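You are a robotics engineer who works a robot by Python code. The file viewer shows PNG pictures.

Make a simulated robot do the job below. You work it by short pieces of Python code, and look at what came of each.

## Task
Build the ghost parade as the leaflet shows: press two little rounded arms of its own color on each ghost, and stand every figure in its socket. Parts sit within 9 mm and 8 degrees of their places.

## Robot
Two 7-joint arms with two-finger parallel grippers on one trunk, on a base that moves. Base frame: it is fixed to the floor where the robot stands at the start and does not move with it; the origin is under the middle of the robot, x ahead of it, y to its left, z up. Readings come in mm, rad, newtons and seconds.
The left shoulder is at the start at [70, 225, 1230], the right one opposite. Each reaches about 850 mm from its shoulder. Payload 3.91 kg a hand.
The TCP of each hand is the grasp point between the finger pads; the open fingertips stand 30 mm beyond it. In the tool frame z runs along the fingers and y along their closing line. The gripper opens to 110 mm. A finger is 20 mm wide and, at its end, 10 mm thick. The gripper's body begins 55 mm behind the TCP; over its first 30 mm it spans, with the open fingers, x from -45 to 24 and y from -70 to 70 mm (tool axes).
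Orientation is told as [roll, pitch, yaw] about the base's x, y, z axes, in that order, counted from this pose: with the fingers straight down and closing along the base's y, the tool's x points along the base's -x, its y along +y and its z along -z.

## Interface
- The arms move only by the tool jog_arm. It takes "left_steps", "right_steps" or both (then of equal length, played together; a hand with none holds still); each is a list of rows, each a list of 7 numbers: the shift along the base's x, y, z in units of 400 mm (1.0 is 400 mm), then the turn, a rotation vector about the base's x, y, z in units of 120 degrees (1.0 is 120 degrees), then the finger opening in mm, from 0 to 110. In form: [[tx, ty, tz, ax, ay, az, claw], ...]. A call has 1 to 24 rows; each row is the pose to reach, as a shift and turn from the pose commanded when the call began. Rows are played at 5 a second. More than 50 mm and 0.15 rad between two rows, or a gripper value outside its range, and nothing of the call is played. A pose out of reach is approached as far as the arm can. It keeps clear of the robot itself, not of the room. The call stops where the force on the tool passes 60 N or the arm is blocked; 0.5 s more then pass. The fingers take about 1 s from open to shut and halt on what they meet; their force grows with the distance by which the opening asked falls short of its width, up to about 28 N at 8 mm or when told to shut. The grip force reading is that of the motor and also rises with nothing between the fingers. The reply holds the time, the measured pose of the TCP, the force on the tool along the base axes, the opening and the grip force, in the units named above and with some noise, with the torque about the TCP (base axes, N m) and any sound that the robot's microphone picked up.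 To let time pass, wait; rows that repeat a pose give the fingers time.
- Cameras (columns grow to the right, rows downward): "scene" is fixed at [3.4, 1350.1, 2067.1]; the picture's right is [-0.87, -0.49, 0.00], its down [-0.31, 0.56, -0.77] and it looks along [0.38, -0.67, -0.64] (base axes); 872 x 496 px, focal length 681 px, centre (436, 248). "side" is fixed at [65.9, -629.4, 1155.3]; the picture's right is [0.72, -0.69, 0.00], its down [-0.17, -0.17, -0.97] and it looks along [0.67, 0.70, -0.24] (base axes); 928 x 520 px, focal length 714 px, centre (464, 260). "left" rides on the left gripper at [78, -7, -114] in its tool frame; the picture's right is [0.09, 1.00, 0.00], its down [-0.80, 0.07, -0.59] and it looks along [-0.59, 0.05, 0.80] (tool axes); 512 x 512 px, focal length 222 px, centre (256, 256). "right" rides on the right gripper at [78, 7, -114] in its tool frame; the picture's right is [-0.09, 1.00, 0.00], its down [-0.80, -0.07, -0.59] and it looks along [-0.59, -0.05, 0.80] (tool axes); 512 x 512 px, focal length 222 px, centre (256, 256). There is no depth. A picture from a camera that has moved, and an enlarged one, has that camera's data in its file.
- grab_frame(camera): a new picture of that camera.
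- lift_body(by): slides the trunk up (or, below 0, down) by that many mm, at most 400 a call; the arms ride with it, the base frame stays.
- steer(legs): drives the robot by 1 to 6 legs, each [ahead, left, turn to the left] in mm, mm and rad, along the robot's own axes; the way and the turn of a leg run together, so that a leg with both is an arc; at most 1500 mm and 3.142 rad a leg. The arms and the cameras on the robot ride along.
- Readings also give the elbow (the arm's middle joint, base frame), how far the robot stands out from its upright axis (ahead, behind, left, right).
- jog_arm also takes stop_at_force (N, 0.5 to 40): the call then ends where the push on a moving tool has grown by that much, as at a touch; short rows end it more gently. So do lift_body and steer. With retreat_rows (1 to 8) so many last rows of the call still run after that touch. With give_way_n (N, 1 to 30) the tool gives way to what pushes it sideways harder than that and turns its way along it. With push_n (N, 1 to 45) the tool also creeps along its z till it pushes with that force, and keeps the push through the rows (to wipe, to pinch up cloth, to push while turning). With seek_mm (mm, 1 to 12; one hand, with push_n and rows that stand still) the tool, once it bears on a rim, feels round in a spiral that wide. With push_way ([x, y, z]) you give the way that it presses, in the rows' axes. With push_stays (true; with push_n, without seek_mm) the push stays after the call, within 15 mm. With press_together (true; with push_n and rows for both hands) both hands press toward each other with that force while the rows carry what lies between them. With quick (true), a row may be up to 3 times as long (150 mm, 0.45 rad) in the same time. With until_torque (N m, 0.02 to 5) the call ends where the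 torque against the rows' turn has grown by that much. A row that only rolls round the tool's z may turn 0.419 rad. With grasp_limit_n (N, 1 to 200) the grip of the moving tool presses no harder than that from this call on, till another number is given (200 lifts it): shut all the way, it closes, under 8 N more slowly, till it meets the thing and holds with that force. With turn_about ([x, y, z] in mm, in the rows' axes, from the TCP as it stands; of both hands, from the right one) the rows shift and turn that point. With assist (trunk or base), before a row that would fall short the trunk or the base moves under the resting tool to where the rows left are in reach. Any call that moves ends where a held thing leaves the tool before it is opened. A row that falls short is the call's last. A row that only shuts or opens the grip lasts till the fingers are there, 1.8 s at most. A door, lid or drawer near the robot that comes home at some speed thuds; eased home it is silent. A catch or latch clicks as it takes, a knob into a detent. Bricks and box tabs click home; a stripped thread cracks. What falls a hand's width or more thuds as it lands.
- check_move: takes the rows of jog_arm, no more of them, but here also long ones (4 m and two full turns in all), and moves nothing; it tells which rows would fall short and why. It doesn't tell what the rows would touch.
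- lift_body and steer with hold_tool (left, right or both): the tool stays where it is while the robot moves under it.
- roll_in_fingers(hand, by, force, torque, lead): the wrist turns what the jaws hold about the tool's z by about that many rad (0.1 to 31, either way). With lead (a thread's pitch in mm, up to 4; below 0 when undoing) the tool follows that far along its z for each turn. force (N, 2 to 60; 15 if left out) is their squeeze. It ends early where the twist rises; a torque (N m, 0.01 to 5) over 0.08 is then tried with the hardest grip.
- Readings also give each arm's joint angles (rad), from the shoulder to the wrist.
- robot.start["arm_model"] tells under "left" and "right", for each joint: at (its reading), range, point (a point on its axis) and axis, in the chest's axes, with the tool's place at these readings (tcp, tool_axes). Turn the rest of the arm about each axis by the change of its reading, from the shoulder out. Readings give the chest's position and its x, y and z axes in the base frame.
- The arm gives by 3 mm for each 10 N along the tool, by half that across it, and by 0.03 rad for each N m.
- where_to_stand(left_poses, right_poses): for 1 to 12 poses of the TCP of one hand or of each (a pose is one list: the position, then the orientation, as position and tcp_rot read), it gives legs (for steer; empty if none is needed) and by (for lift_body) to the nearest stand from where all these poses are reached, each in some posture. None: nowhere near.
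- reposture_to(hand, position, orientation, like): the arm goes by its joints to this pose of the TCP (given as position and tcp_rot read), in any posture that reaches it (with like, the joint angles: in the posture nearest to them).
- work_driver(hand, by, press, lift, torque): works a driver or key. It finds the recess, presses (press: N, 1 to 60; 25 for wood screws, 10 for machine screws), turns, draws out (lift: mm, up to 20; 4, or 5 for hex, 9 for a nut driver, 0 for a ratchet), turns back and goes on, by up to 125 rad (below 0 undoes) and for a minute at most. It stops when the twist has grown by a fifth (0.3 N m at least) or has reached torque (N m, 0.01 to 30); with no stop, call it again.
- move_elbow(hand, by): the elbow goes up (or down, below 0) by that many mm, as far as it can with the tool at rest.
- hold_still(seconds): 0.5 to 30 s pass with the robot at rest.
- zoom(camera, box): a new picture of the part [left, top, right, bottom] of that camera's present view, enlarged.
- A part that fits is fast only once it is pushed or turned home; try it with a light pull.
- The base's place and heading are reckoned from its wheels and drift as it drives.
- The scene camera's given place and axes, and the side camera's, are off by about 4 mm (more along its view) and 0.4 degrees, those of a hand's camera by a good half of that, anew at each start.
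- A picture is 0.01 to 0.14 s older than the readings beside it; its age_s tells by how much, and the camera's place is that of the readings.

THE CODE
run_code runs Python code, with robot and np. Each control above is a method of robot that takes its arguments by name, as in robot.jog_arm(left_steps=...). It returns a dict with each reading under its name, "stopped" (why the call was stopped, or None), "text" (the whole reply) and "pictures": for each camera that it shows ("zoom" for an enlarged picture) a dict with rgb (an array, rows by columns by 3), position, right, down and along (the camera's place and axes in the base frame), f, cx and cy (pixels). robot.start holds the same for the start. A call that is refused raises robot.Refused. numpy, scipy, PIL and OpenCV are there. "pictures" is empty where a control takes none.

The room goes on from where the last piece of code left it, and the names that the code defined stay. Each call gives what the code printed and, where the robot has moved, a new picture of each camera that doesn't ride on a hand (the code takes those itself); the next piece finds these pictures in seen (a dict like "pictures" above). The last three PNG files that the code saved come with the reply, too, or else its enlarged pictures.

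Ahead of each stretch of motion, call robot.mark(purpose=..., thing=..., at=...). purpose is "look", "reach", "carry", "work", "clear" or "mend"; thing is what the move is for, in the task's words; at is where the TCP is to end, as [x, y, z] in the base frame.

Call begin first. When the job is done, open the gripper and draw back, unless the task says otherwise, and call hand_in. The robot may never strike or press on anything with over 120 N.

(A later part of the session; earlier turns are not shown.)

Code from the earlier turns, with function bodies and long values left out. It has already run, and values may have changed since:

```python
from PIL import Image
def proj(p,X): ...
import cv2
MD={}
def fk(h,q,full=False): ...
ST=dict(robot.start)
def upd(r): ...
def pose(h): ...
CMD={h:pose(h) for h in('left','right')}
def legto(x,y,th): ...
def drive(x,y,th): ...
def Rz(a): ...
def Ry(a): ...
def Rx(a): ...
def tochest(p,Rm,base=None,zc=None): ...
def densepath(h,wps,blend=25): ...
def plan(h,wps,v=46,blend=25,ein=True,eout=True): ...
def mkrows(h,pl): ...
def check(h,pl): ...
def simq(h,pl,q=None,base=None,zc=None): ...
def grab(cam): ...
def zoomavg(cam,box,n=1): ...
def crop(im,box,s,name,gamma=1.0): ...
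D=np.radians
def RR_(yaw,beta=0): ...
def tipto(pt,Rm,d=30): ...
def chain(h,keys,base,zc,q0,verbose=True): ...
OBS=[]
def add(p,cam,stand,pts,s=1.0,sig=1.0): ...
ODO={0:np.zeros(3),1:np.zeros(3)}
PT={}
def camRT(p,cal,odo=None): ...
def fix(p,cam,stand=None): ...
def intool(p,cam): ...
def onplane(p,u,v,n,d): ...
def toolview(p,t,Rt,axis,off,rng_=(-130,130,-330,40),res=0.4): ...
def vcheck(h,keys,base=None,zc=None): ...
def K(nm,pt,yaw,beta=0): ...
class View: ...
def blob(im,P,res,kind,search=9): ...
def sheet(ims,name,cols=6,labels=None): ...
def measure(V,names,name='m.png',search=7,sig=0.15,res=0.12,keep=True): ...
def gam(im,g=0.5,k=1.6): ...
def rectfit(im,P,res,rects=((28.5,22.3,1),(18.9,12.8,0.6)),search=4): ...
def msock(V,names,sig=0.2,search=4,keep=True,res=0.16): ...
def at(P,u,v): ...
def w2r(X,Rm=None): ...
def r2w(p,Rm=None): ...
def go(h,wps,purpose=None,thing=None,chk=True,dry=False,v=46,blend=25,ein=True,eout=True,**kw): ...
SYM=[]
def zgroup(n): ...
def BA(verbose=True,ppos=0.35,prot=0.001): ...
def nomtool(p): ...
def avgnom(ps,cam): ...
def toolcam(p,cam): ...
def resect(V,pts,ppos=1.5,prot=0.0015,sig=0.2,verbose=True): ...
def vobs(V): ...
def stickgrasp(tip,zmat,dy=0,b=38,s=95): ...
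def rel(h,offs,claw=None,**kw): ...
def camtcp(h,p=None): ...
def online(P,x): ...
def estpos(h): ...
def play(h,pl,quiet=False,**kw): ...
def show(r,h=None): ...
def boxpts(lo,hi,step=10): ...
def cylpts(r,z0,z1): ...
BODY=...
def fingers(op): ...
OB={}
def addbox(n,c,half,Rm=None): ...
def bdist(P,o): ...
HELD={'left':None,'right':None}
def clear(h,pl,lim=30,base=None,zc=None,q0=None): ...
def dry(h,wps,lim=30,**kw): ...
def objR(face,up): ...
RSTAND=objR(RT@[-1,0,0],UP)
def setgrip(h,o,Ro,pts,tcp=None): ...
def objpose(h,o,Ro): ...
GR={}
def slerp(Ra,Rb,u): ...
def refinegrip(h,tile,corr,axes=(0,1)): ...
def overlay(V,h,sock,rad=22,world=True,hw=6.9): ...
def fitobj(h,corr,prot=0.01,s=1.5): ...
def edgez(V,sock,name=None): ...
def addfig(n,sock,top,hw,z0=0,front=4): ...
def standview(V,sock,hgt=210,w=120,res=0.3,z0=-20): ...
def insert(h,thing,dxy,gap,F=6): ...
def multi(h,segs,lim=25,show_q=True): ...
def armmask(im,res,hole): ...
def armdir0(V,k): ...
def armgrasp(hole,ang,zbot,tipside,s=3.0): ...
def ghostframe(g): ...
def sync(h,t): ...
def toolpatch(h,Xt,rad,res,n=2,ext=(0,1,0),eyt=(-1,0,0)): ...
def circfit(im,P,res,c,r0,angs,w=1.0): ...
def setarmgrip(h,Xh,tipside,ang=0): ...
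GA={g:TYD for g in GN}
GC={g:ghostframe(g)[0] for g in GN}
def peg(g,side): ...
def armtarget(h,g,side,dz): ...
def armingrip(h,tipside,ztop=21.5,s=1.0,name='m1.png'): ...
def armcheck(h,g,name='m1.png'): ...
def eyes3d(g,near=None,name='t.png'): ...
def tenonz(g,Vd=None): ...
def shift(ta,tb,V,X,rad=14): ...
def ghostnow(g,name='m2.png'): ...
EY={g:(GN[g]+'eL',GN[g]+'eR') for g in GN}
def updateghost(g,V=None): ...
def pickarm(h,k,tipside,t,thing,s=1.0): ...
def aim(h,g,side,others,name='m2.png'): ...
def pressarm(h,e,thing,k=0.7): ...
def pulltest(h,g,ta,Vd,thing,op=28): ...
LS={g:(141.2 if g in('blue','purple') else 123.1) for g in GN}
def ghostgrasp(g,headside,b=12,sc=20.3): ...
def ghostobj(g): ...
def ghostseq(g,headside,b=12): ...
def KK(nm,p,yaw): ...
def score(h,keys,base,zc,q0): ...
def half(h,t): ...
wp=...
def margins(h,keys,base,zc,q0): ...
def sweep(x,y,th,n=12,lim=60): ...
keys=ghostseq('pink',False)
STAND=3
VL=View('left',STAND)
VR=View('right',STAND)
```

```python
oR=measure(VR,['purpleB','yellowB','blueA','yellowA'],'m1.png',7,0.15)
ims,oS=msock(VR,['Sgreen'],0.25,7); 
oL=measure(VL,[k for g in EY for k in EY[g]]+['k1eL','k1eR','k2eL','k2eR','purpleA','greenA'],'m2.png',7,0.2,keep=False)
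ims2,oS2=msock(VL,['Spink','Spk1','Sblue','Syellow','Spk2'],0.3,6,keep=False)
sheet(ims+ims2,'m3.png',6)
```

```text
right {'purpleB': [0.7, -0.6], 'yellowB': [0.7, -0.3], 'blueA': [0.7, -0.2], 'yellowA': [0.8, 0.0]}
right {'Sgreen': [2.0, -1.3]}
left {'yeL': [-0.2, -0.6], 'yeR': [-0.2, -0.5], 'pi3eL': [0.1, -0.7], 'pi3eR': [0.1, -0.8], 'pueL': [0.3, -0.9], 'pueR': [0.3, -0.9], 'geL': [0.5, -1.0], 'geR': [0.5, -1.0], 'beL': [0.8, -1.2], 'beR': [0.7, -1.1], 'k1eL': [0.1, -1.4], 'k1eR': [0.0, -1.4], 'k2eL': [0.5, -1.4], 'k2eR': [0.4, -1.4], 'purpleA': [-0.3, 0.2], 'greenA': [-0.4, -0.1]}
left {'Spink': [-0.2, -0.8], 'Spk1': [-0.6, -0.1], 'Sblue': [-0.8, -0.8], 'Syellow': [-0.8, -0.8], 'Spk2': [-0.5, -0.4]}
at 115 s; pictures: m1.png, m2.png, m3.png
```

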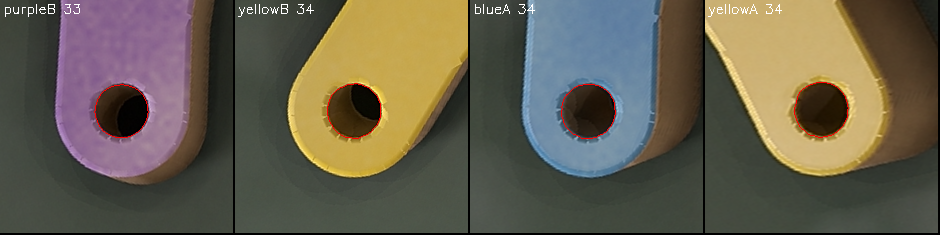

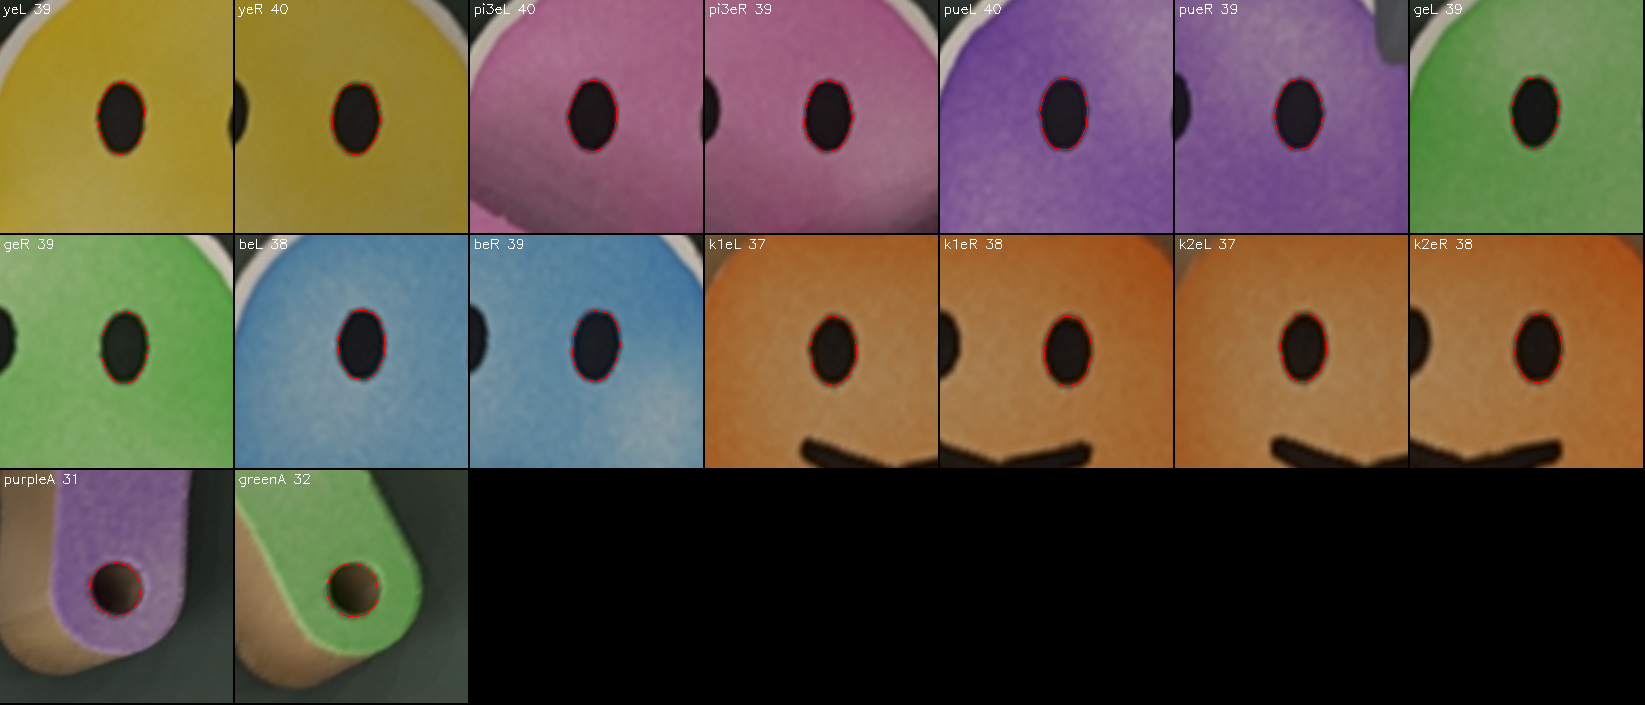

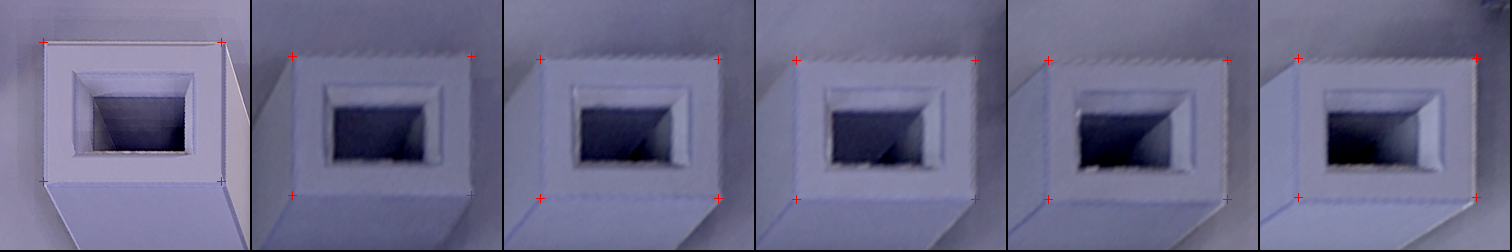

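```python
for k,X in oL.items(): VL.obs(k,X,0.15)
for k,X in oS2.items(): VL.obs(k,X,0.25)
BA(ppos=0.8)
print([(s[0],s[4],s[5]) for s in SYM])
for k in ['Spink','Sblue','Syellow','Spurple','Sgreen','Spk1','Spk2']: print(k,PT[k].round(1),[o[1] for o in OBS if o[3]==k])
print(GC['pink'],(PT['pi3eL']+PT['pi3eR'])/2)
```

```text
scene [ 1.97 -0.08 -3.06] [ 0.33  0.06 -0.  ] +- [2.85 1.61 2.19] [0.04 0.08 0.08]
side [-3.48  0.18 -2.61] [-0.01  0.03  0.12] +- [1.84 1.03 1.26] [0.02 0.11 0.03]
left [ 1.15 -0.43 -1.45] [0.05 0.07 0.13] +- [0.31 1.28 1.22] [0.12 0.1  0.06]
right [2.33 0.99 1.6 ] [-0.09 -0.18 -0.21] +- [0.23 0.68 0.76] [0.07 0.07 0.05]
odo 1 [1.54 2.66] 0.1
odo 2 [-1.71  2.27] 0.44
odo 3 [-2.78  3.02] 0.52
rms 0.95 worst [('right', 'blueB', 5.9), ('right', 'blueB', 5.9), ('right', 'pi2eL', 5.1), ('right', 'pinkB', 4.7), ('right', 'pi2eR', 3.2)]
z {'S': 840.99, 'T': 810.87, 'E': 822.9, 'H': 812.88}
  view right [-0.36 -0.41 -0.24] [ 0.01 -0.01 -0.  ]
  view right [ 0.24 -0.11 -0.02] [0. 0. 0.]
  view right [ 0.08 -0.17  0.05] [ 0.  0. -0.]
  view left [ 0.05  0.16 -0.02] [-0.01  0.   -0.  ]
[('right', 30, 0.15), ('right', -65, 0.25), ('right', -65, 0.25), ('left', -65, 0.25), ('left', -65, 0.25)]
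Spink [823.8 180.5 841. ] ['right', 'scene', 'side', 'left']
Sblue [819.4  78.4 841. ] ['right', 'scene', 'side', 'right', 'left']
Syellow [814.7 -23.3 841. ] ['right', 'scene', 'side', 'right', 'left']
Spurple [ 810.1 -125.4  841. ] ['right', 'scene', 'side', 'right']
Sgreen [ 805.2 -226.8  840.9] ['side', 'right']
Spk1 [775.7 131.4 841. ] ['right', 'scene', 'side', 'left']
Spk2 [766.2 -72.4 841. ] ['right', 'scene', 'side', 'right', 'right', 'left']
[699.18 265.47 822.9 ] [699.16 265.46 822.9 ]
at 115 s; pictures: none, as the robot has not moved
```

```python
pg,Rg=ghostgrasp('pink',False)
wp=[(pg-Rg[:,2]*95,Rg,66,50),(pg-Rg[:,2]*24,Rg,66)]
dry('left',wp,25)
r=go('left',wp,'reach','pink ghost')
V=View('left',STAND)
o=measure(V,list(EY['pink'])+list(EY['yellow'])+list(EY['purple'])+list(EY['green']),'m2.png',4,0.15,keep=False)
Image.fromarray(V.p['rgb']).resize((900,900)).save('m1.png')
```

```text
11 every row is in reach
  rows 11 clear: {'fing-lying': (5, 10)} q_end [ 1.56  0.05 -2.46  0.94 -0.96  0.61  2.27]
t=119.1 stopped=
 left: p=[714.8, 265.5, 867.8] rot=[-0.002, 0.209, -0.05] F=[0.8, 0.0, 0.4] M=[0.06, 0.03, 0.01] open=66.2 grip=0.0 cmd=[715.52 261.85 868.82]
   q=[1.492, 0.129, -2.244, 0.925, -1.133, 0.436, 2.129] elbow=[522.4, 324.6, 1275.7]
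left {'pi3eL': [-0.0, -0.9], 'pi3eR': [0.0, -1.0], 'yeL': [0.0, -1.1], 'yeR': [0.1, -1.1], 'pueL': [-0.1, -0.6], 'pueR': [-0.0, -0.7], 'geL': [-0.1, -0.4], 'geR': [-0.1, -0.4]}
at 119 s; pictures: scene, side, m2.png, m1.png
```

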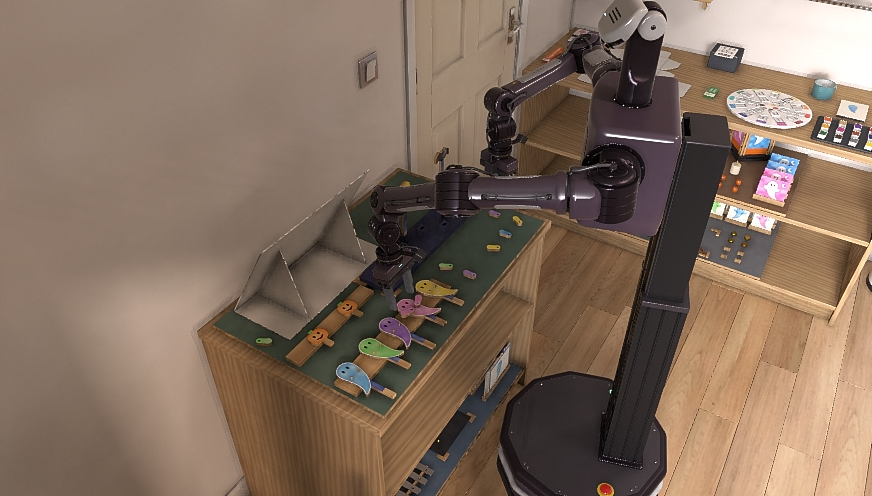

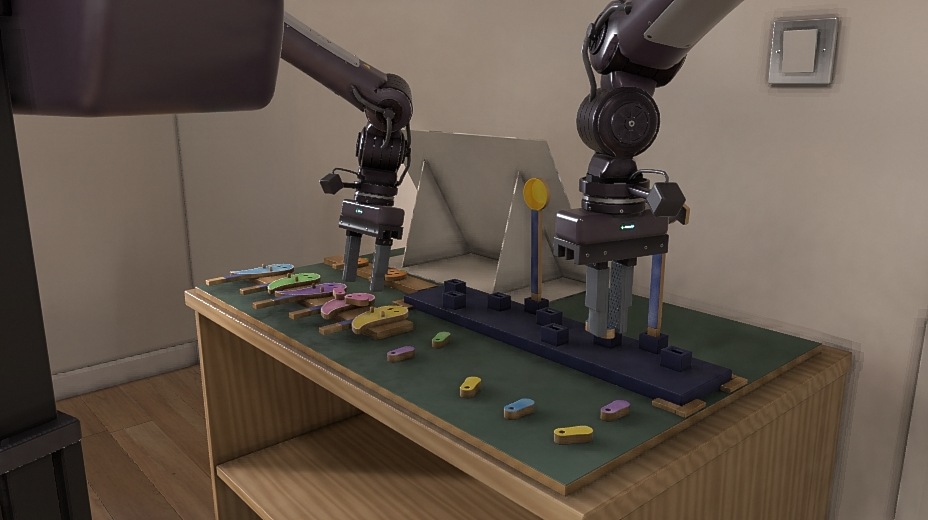

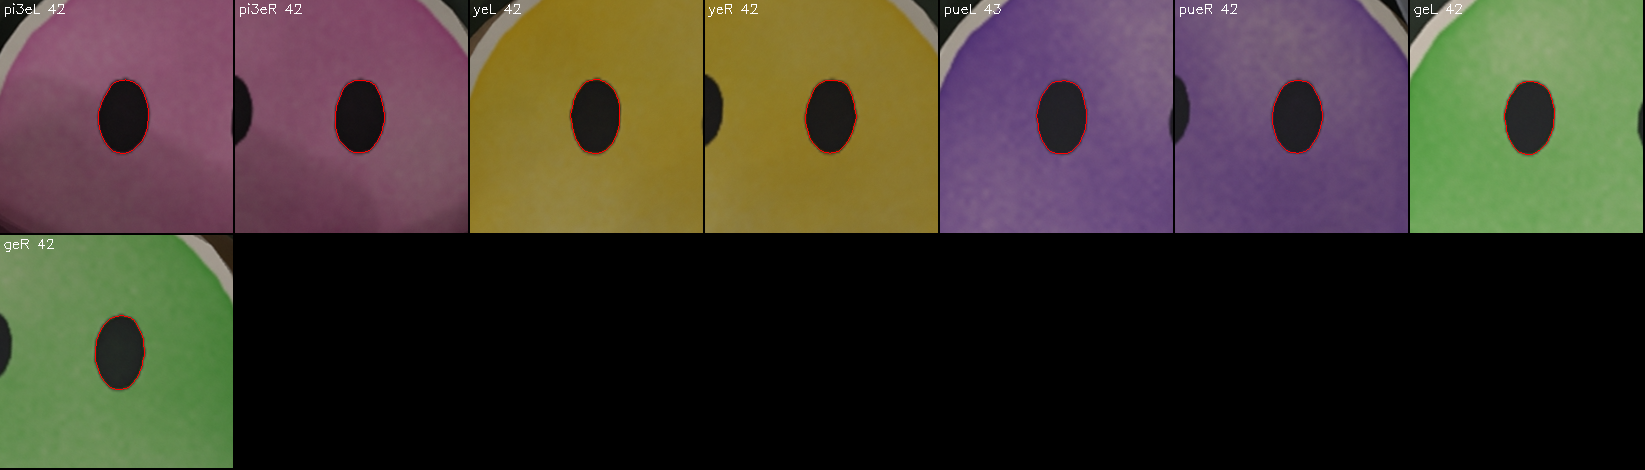

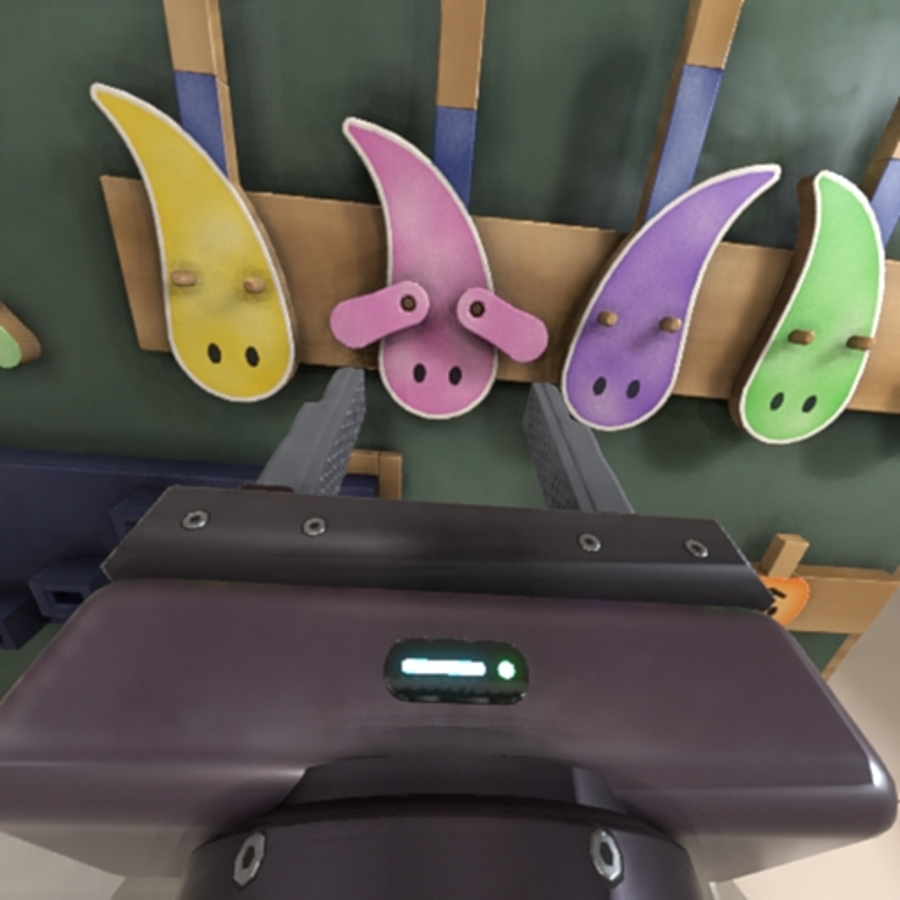

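```python
for k,X in o.items(): V.obs(k,X,0.12)
BA(ppos=1.2)
t,Rt=resect(V,vobs(V))
print('target',pg-Rg[:,2]*24)
def tipcheck(h,V,t,Rt,cams=('side','scene'),name='m1.png'):
    op=ST[h+'_opening']; C=[np.array([sx*10,sy*(op/2+d),30]) for sx in(-1,1) for sy in(-1,1) for d in(0,10)]
    ims=[]
    for cam in cams:
        Vc=View(cam,0,1); tl=Vc.tile(t+Rt[:,2]*25,50,3); q=Vc.tcal(tl); im=cv2.resize(gam(tl['rgb'],0.6,1.3),None,fx=1,fy=1)
        for c in C:
            uv=proj(q,t+Rt@c); cv2.drawMarker(im,(int(round(uv[0]-.5)),int(round(uv[1]-.5))),(0,255,0),0,7,1)
        ims.append(im)
    for sy in(-1,1):
        im,P=toolpatch(h,[0,sy*(op/2+5),30],15,0.08); n=im.shape[0]
        for c in C:
            if c[1]*sy>0: cv2.drawMarker(im,(int(n/2+(c[1]-sy*(op/2+5))/0.08),int(n/2-c[0]/0.08)),(0,255,0),0,9,1)
        ims.append(im)
    sheet(ims,name,2)
tipcheck('left',V,t,Rt)
```

```text
scene [ 1.77  0.13 -2.7 ] [ 0.33  0.06 -0.01] +- [2.88 1.67 2.45] [0.04 0.08 0.08]
side [-3.47  0.08 -2.65] [-0.02  0.03  0.11] +- [1.95 1.17 1.54] [0.02 0.11 0.03]
left [ 1.14 -0.32 -1.13] [0.12 0.05 0.15] +- [0.28 1.26 1.28] [0.11 0.08 0.06]
right [2.2  1.08 1.58] [-0.08 -0.17 -0.21] +- [0.25 0.8  0.9 ] [0.07 0.07 0.05]
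odo 1 [0.95 2.43] 0.12
odo 2 [-1.74  2.27] 0.43
odo 3 [-2.64  3.43] 0.52
rms 0.53 worst [('right', 'blueB', 3.1), ('right', 'pi2eL', 1.8), ('right', 'Spk2', 1.6), ('right', 'pi2eL', 1.3), ('right', 'purpleA', 1.2)]
z {'S': 841.01, 'T': 810.86, 'E': 822.89, 'H': 812.9}
  view right [ 0.79 -0.27 -0.04] [0.   0.01 0.  ]
  view right [ 0.12 -0.59  0.03] [ 0.01  0.   -0.  ]
  view left [-0.18  0.55 -0.26] [-0.    0.   -0.02]
  view left [ 0.51 -0.1   0.19] [ 0.   -0.    0.01]
resect d [ 0.51 -0.1   0.19] [ 0.   -0.    0.01] rms 0.04 tcp [711.53 269.47 866.22] cmd [711.4  265.42 868.82] read [710.65 269.06 867.8 ] rot vs cmd [-0.06 -0.06 -0.16]
target [711.27 265.   868.82]
at 119 s; pictures: m1.png
```

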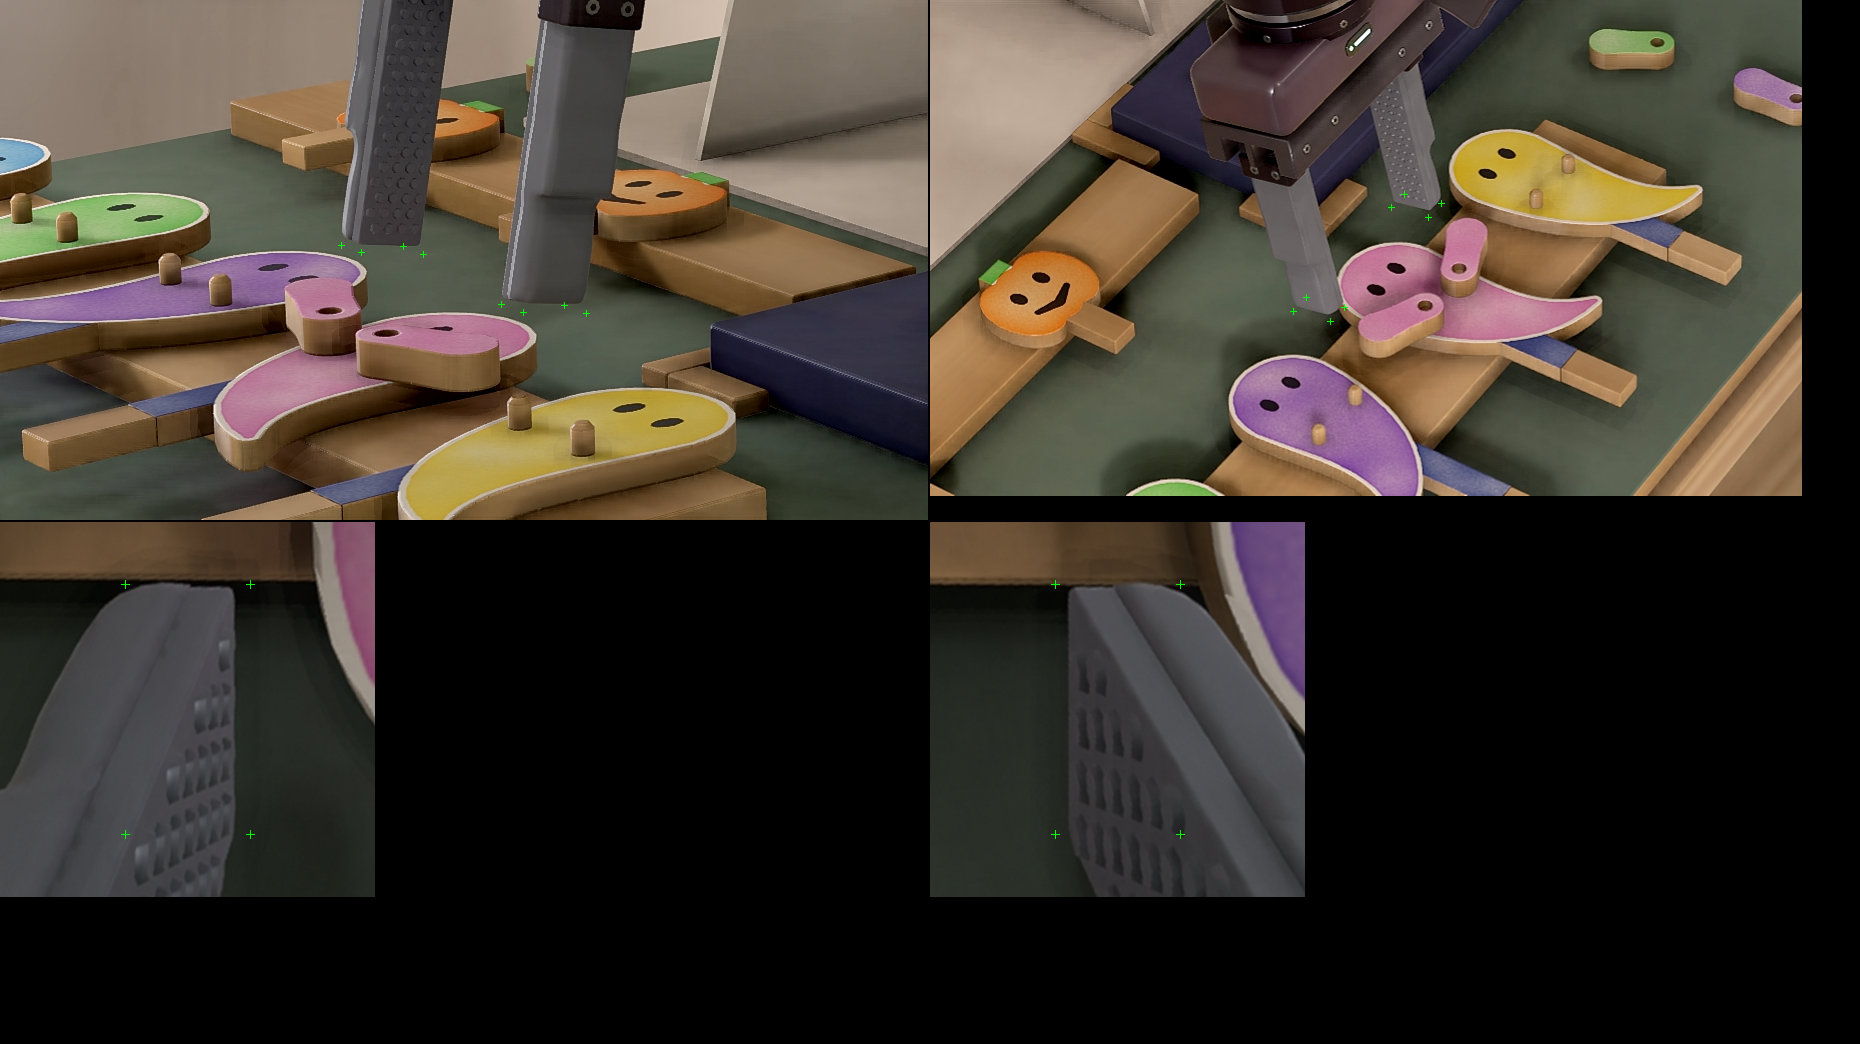

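```python
p0=r2w(CMD['left'][0]); tg=pg+[0.3,-2.2,0.3]
r=go('left',[(tg-Rg[:,2]*12,Rg,64,3),(tg,Rg,62)],'reach','pink ghost',v=9,stop_at_force=6)
V=View('left',STAND)
o=measure(V,list(EY['pink'])+list(EY['yellow'])+list(EY['purple']),'m2.png',4,0.12)
t,Rt=resect(V,vobs(V)); print('target',pg)
tipcheck('left',V,t,Rt)
```

```text
t=120.6 stopped=
 left: p=[711.1, 262.4, 843.2] rot=[-0.002, 0.212, -0.051] F=[0.7, -0.1, 0.3] M=[0.0, 0.04, -0.02] open=63.1 grip=0.0 cmd=[710.69 259.47 845.64]
   q=[1.436, 0.105, -2.255, 0.873, -1.108, 0.428, 2.124] elbow=[520.3, 318.7, 1259.6]
left {'pi3eL': [-0.7, -1.5], 'pi3eR': [-0.7, -1.5], 'yeL': [-0.8, -1.7], 'yeR': [-0.8, -1.7], 'pueL': [-0.6, -1.2], 'pueR': [-0.6, -1.3]}
resect d [1.41 0.62 0.7 ] [-0.    0.01 -0.04] rms 0.1 tcp [706.79 266.72 842.55] cmd [706.59 262.99 845.64] read [706.98 265.93 843.2 ] rot vs cmd [-0.02  0.08 -0.18]
target [706.29 265.19 845.34]
at 121 s; pictures: scene, side, m2.png, m1.png
```

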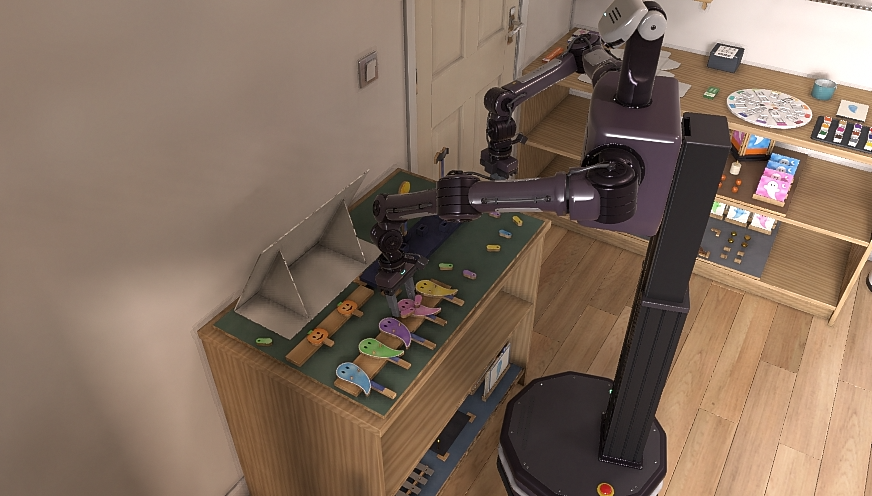

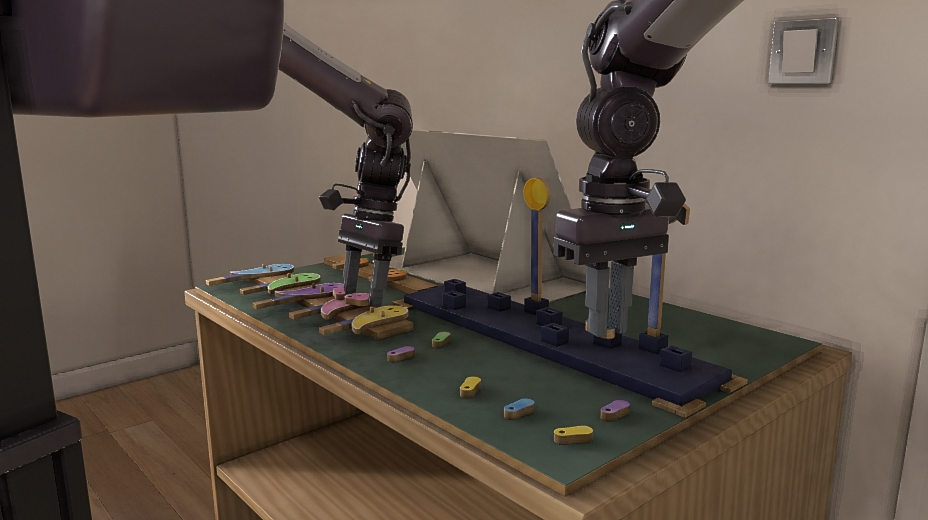

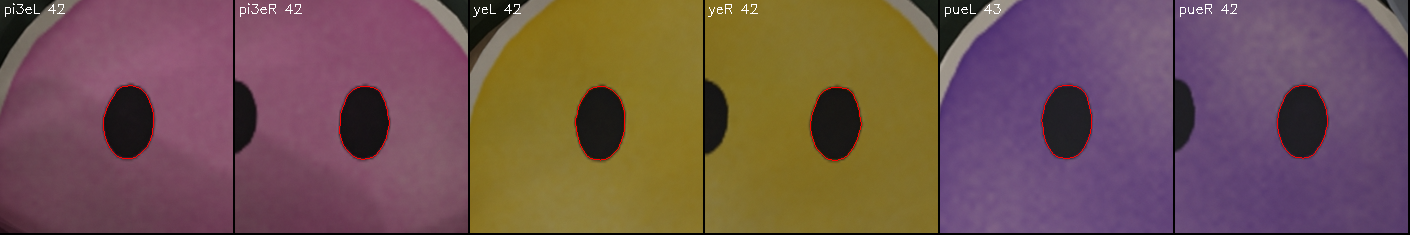

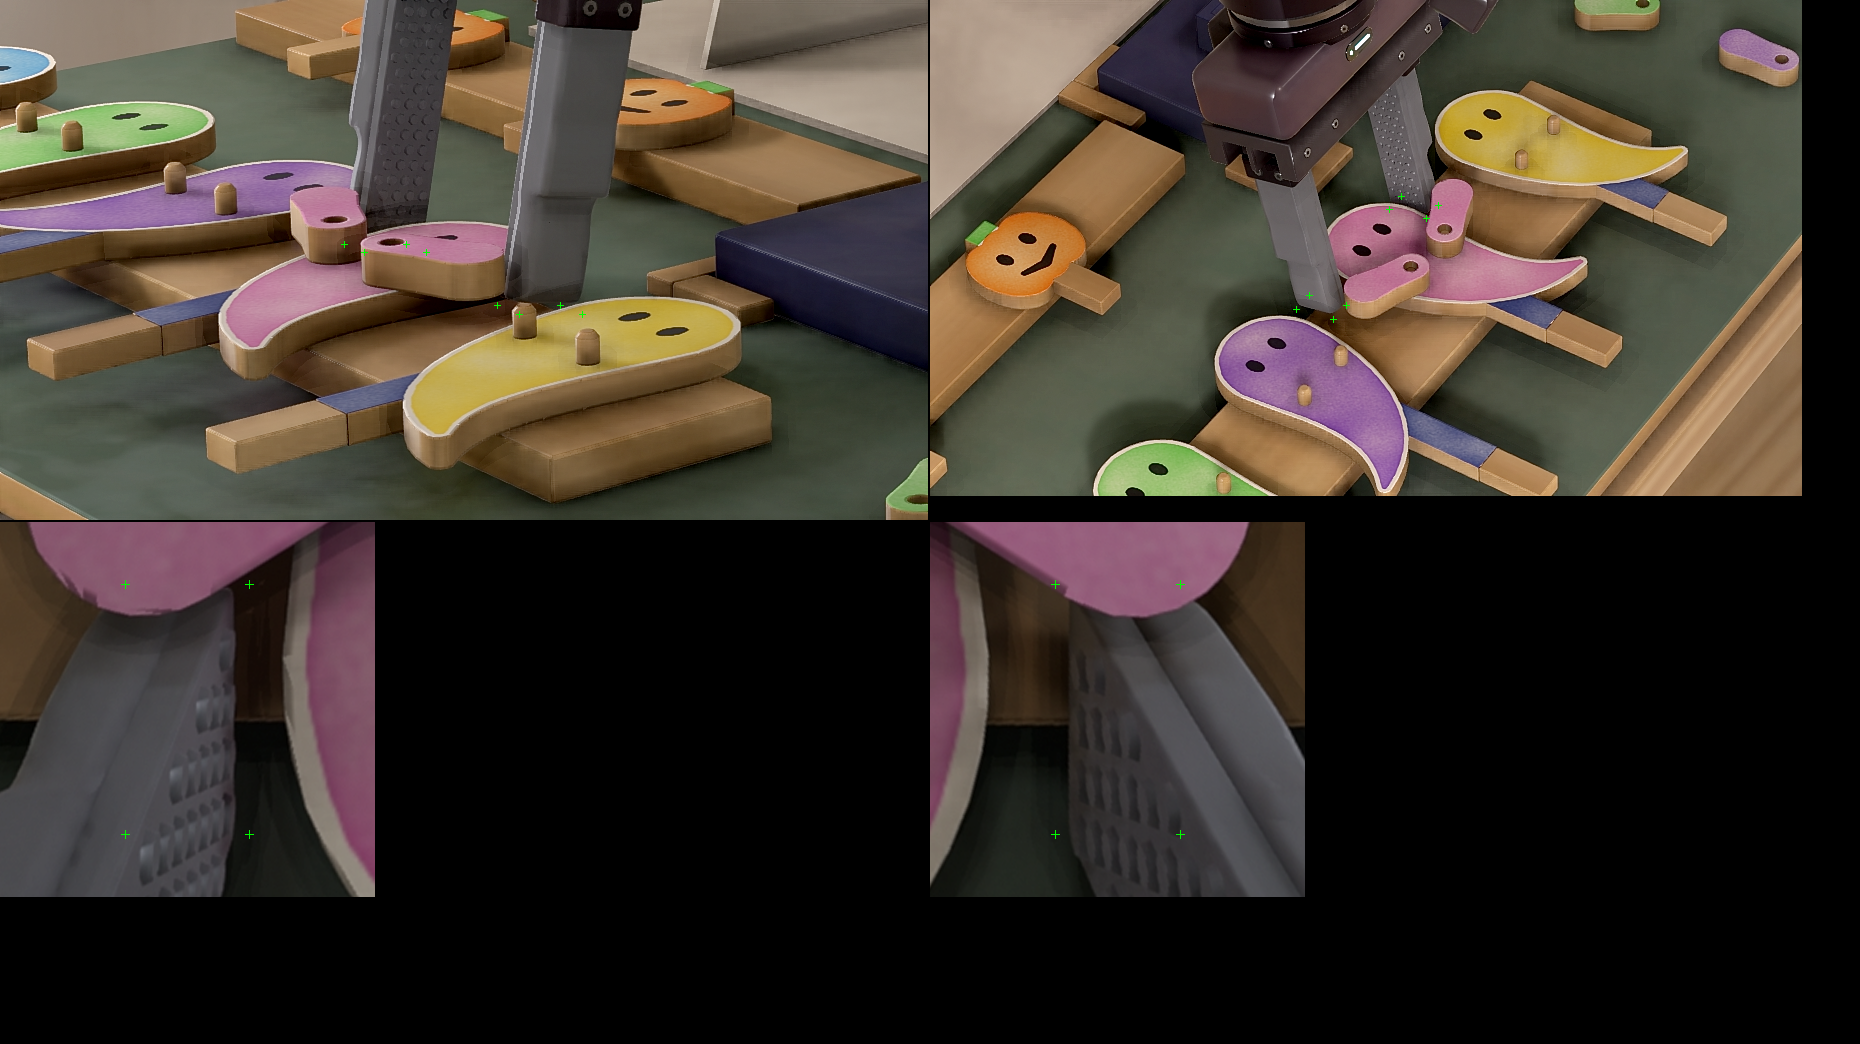

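```python
r=rel('left',[[0,-1.2,0]],0)
def ghostingrip(h,g,others,name='m2.png'):
    V=View(h,STAND); names=[k for x in others for k in (EY[x] if x in EY else [x])]
    o=measure(V,names+list(EY[g]),name,5,0.12,keep=False)
    for k in names:
        if k in o: V.obs(k,o[k],0.12)
    t,Rt=resect(V,vobs(V))
    # eyes and stick, corrected by the mean offset of the landmarks
    off=np.mean([o[k]-PT[k] for k in names if k in o],0)
    a,b=o[EY[g][0]]-off,o[EY[g][1]]-off; c=(a+b)/2; v=a-b; ang=np.degrees(np.arctan2(-v[0],v[1]))
    Rg_=Rz(D(GA[g])); X=c+off+Rg_@[-(LS[g]-35),0,0]
    im,P=V.patch(X,14,0.1,Rg_@[0,-1,0],Rg_@[-1,0,0],n=2); f=im.astype(float); pr=(f[120:165,:,2]-f[120:165,:,0]).mean(0)
    gr=np.gradient(cv2.GaussianBlur(pr.reshape(-1,1),(0,0),2).ravel()); l=30+gr[30:110].argmax(); rr=170+gr[170:250].argmin()
    Xs=at(P,(l+rr)/2+0.5,142)-off; u=c-Xs; a2=np.degrees(np.arctan2(u[1],u[0]))
    for x in(l,rr): cv2.line(im,(int(x),100),(int(x),180),(255,0,0),1)
    print(g,'moved',(c-GC[g]).round(2),'eyes angle',round(ang,2),'stick angle',round(a2,2),'width',(rr-l)/10)
    return V,t,Rt,c,ang,a2,im
V,t,Rt,c,ang,a2,im=ghostingrip('left','pink',['yellow','purple'])
sheet([im,V.p['rgb']],'m1.png',2)
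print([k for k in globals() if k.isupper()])
```

```text
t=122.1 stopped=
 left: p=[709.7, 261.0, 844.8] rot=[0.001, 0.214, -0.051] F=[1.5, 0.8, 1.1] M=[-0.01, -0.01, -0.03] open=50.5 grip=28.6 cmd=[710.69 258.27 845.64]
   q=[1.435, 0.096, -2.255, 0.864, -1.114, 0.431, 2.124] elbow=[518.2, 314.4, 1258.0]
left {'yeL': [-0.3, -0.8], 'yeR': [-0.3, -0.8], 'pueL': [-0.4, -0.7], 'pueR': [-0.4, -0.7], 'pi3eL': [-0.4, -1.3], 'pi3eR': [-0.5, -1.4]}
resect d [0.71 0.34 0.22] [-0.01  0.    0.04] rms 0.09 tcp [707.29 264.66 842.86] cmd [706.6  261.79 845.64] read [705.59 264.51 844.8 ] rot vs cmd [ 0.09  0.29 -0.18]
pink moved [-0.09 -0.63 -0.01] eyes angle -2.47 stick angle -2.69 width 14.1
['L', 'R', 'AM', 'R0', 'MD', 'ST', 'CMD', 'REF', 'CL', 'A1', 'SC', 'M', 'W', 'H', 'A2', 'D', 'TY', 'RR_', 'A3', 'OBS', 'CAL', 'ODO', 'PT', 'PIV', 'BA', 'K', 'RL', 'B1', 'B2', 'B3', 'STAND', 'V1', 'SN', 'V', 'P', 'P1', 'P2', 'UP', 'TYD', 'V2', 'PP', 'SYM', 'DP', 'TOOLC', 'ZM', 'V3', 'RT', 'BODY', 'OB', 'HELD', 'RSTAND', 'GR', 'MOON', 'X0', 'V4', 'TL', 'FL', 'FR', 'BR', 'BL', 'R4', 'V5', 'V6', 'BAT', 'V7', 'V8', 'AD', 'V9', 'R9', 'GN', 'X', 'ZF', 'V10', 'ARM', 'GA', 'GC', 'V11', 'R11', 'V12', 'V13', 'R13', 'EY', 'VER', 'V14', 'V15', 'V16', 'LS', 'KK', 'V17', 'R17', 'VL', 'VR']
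at 122 s; pictures: scene, side, m2.png, m1.png
```

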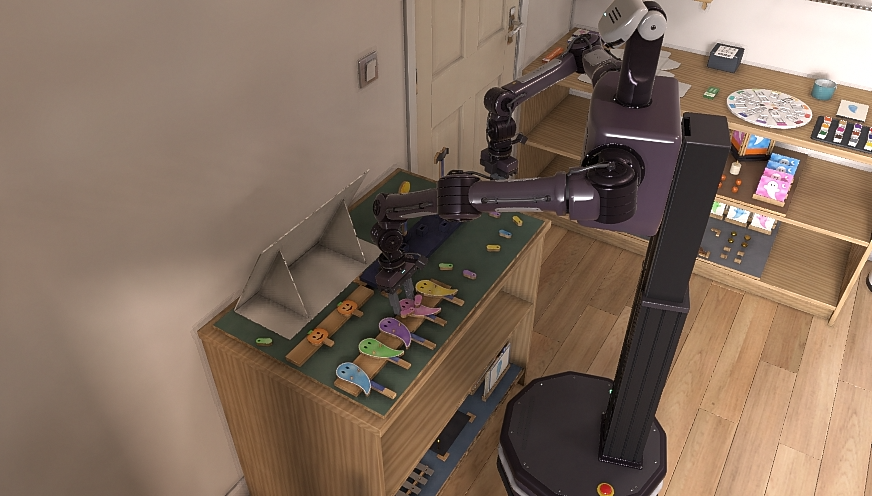

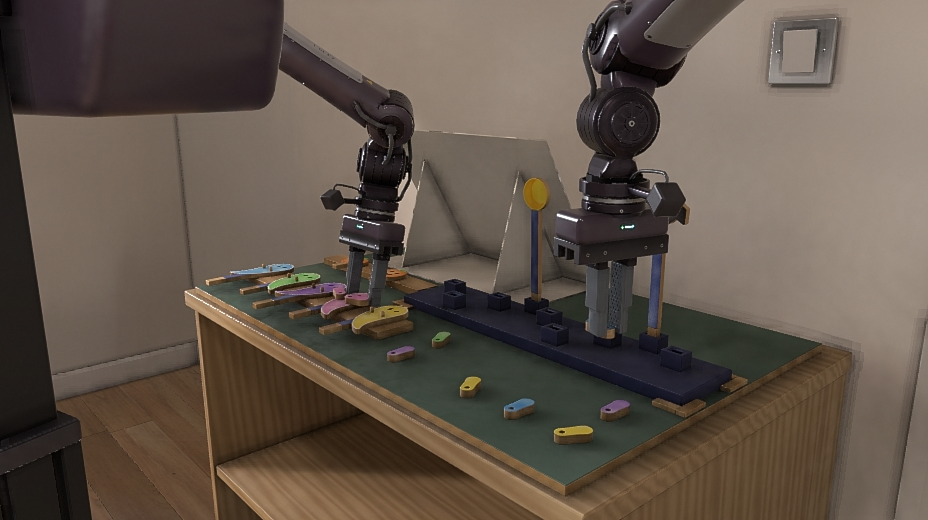

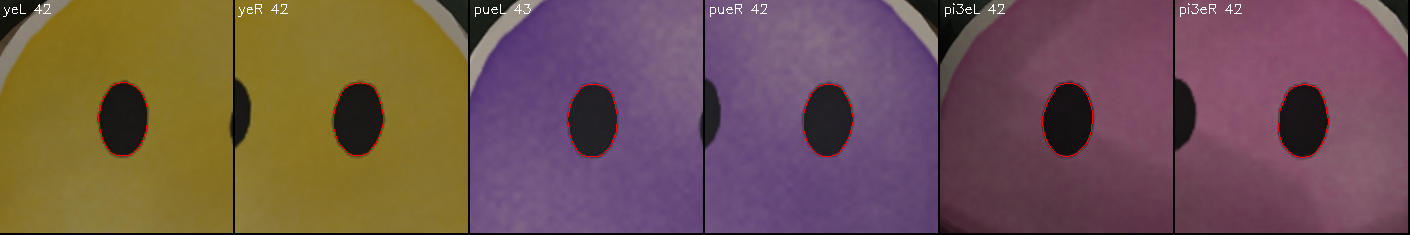

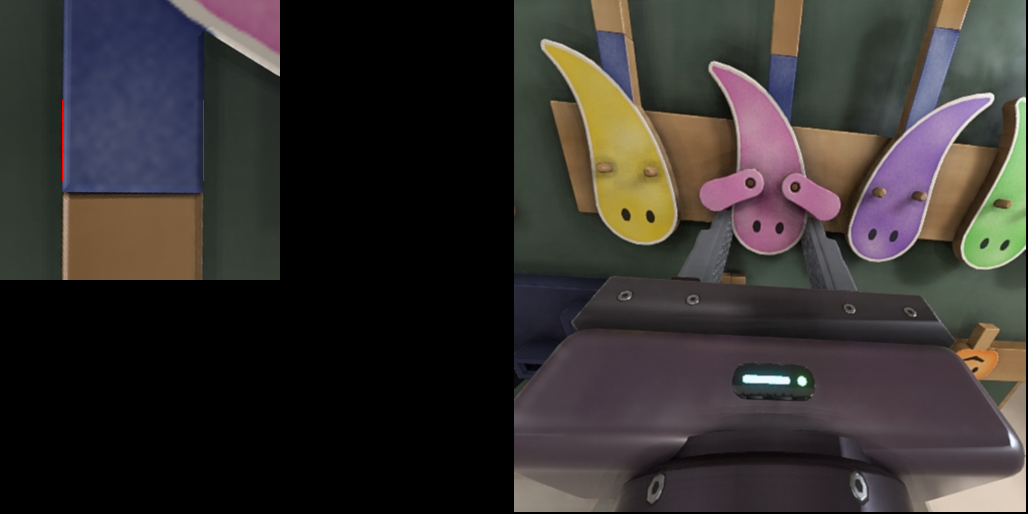

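```python
def ghostpts(g):
    Ls=LS[g]
    return np.vstack([boxpts([-4,-7,0],[4,7,60],5),boxpts([-4,-45,Ls-90],[4,45,Ls-30],8),boxpts([-4,-26,Ls-30],[4,26,Ls+21],8),boxpts([4,-50,Ls-38],[14,50,Ls-10],8)])
GC['pink']=c; GA['pink']=(a2*2+ang)/3
o_,Ro_=ghostobj('pink'); setgrip('left',o_,Ro_,ghostpts('pink'),(t,Rt)); print(GR['left'])
def standpath(h,sock,gap=8,dz=0,mid=(0.45,0.5,0.72),lift=28):
    X,Rw=r2w(*CMD[h]); ph,Rh=objpose(h,PT[sock]+[0,0,gap],RSTAND); ph=ph-dz*Rh[:,2]
    pm=X+(ph+[-25,0,12]-X)*np.array([mid[0]*0.3,mid[1],mid[2]])
    return [(X+[0,0,lift],Rw,0,15),(pm,slerp(Rw,Rh,0.45),0,50),(ph+[-14,0,14],Rh,0,14),(ph,Rh,0)]
wp=standpath('left','Spink',9,2.3)
for w in wp: print(w[0].round(1))
pl=dry('left',wp,30)
print(simq('left',pl))
a,Ra=GR['left']; print(np.array([r2w(p+Rm@a) for p,Rm,_ in pl]).round())
```

```text
(array([123.19,   0.23,  51.39]), array([[ 0.21,  0.  , -0.98],
       [ 0.  , -1.  , -0.  ],
       [-0.98, -0.  , -0.21]]))
[706.6 261.8 873.6]
[715.5 221.8 952.3]
[783.6 181.9 995.8]
[797.6 181.9 981.8]
14 every row is in reach
  rows 14 clear: {'fing-lying': (4, 0), 'held-lying': (7, 0), 'held-Spink': (10, 13), 'held-plate': (30, 13)} q_end [ 1.52  0.32 -2.55  1.6   0.73 -0.95  1.75]
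(array([ 1.52,  0.32, -2.55,  1.6 ,  0.73, -0.95,  1.75]), np.float64(0.0008))
[[576. 267. 843.]
 [582. 259. 847.]
 [590. 251. 845.]
 [601. 243. 845.]
 [614. 235. 845.]
 [630. 227. 846.]
 [652. 220. 845.]
 [678. 213. 844.]
 [705. 206. 844.]
 [734. 199. 847.]
 [762. 192. 852.]
 [791. 185. 859.]
 [812. 181. 860.]
 [822. 181. 851.]]
at 122 s; pictures: scene, side
```

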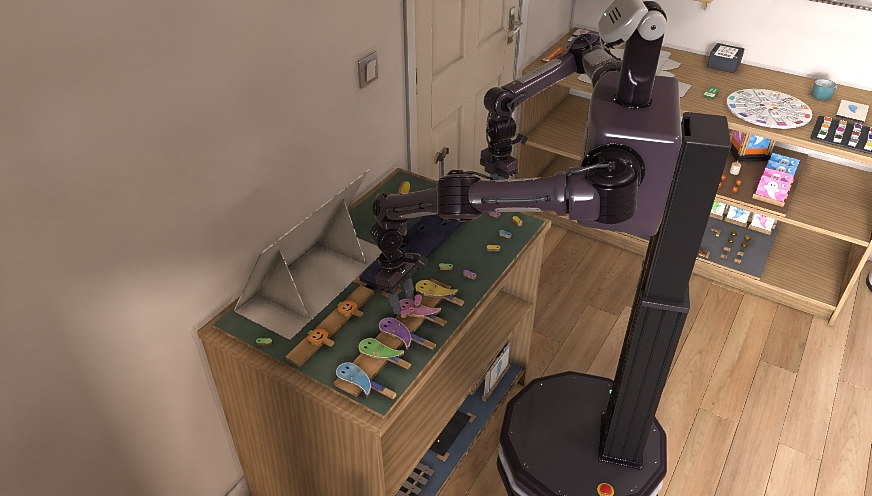

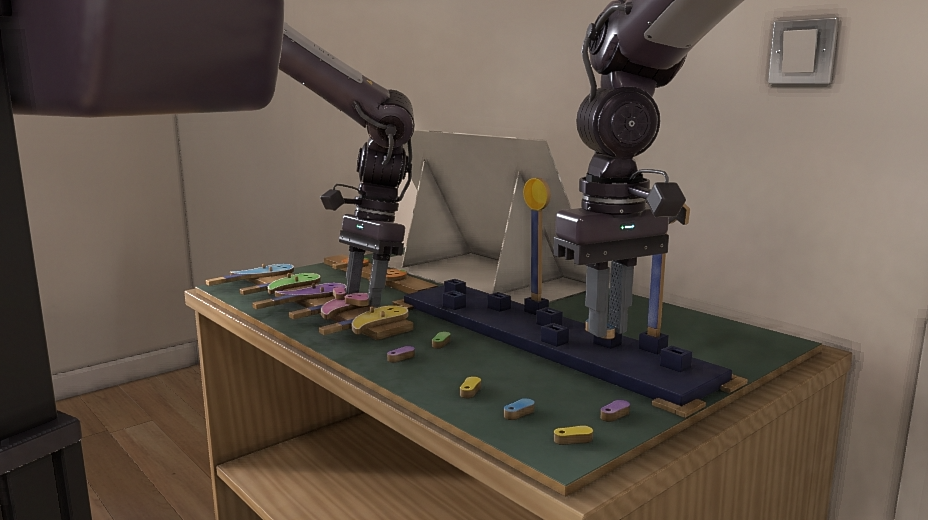

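```python
wp=standpath('left','Spink',9,2.3,mid=(0.45,0.5,0.87),lift=48)
pl=dry('left',wp,30)
print(np.array([r2w(p+Rm@a) for p,Rm,_ in pl]).round()[:,2])
r=go('left',wp,'carry','pink ghost')
V=View('left',STAND); Vd=View('side',0,1); Vs=View('scene',0,1)
i1,t1=overlay(V,'left','Spink',30); i2,t2=overlay(Vd,'left','Spink',30); i3,t3=overlay(Vs,'left','Spink',30)
sheet([i1,i2,i3,V.p['rgb']],'m1.png',2)
```

```text
15 every row is in reach
  rows 15 clear: {'fing-lying': (4, 0), 'held-lying': (6, 0), 'held-Spink': (10, 14), 'held-plate': (30, 14)} q_end [ 1.52  0.32 -2.55  1.6   0.73 -0.95  1.75]
[842. 868. 866. 866. 866. 868. 867. 864. 859. 856. 856. 857. 861. 859. 851.]
t=125.6 stopped=
 left: p=[801.6, 180.9, 981.4] rot=[-0.031, -1.357, -0.019] F=[-0.5, -0.2, -1.0] M=[0.01, 0.0, -0.01] open=50.5 grip=27.8 cmd=[800.95 177.53 981.81]
   q=[1.321, 0.478, -2.279, 1.609, 0.778, -0.824, 1.435] elbow=[459.4, 415.7, 1235.1]
at 126 s; pictures: scene, side
```

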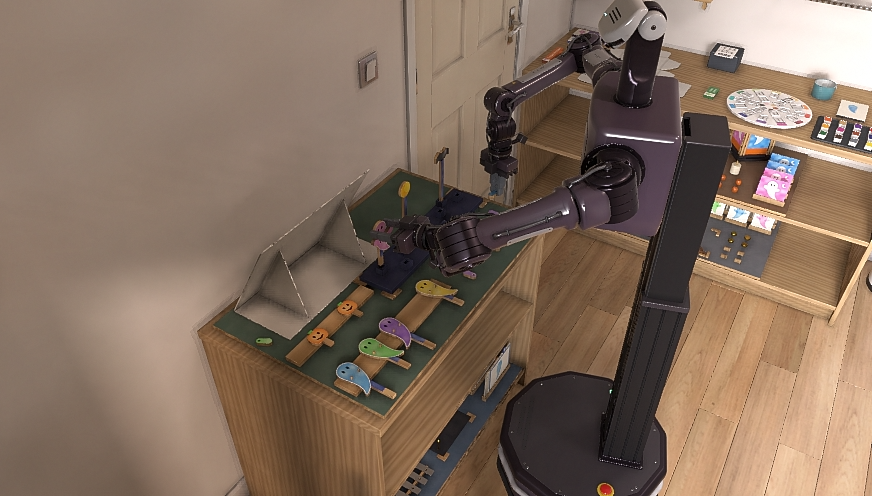

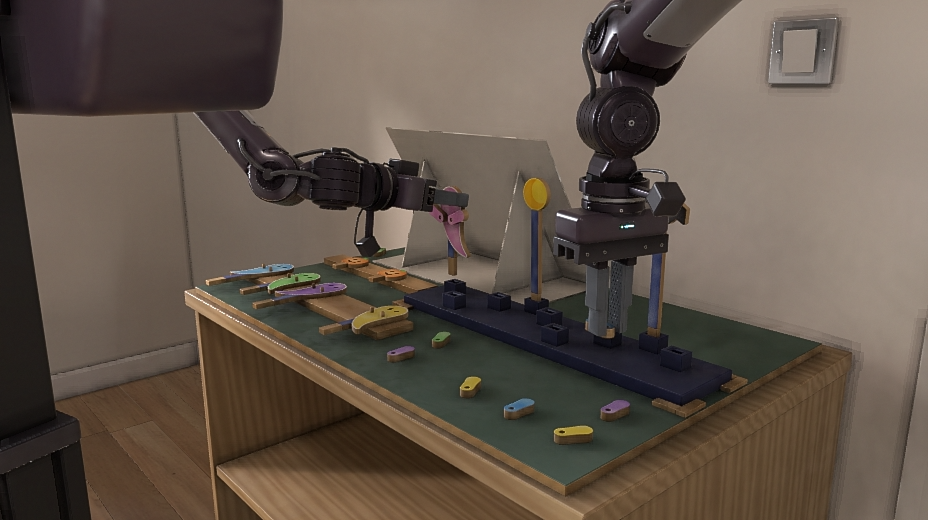

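```python
print(i1.shape,i2.shape,i3.shape)
sheet([i1,i2],'m1.png',2); sheet([i3,V.p['rgb']],'m2.png',2)
```

```text
(768, 768, 3) (780, 1392, 3) (744, 1308, 3)
at 126 s; pictures: none, as the robot has not moved
```

```python
def crop(im,w=640):
    c=im.shape[1]//2; return im[:,max(0,c-w//2):c+w//2]
sheet([crop(i1),crop(i2),crop(i3)],'m1.png',3); Image.fromarray(V.p['rgb']).save('m2.png')
```

```text
at 126 s; pictures: m1.png, m2.png
```

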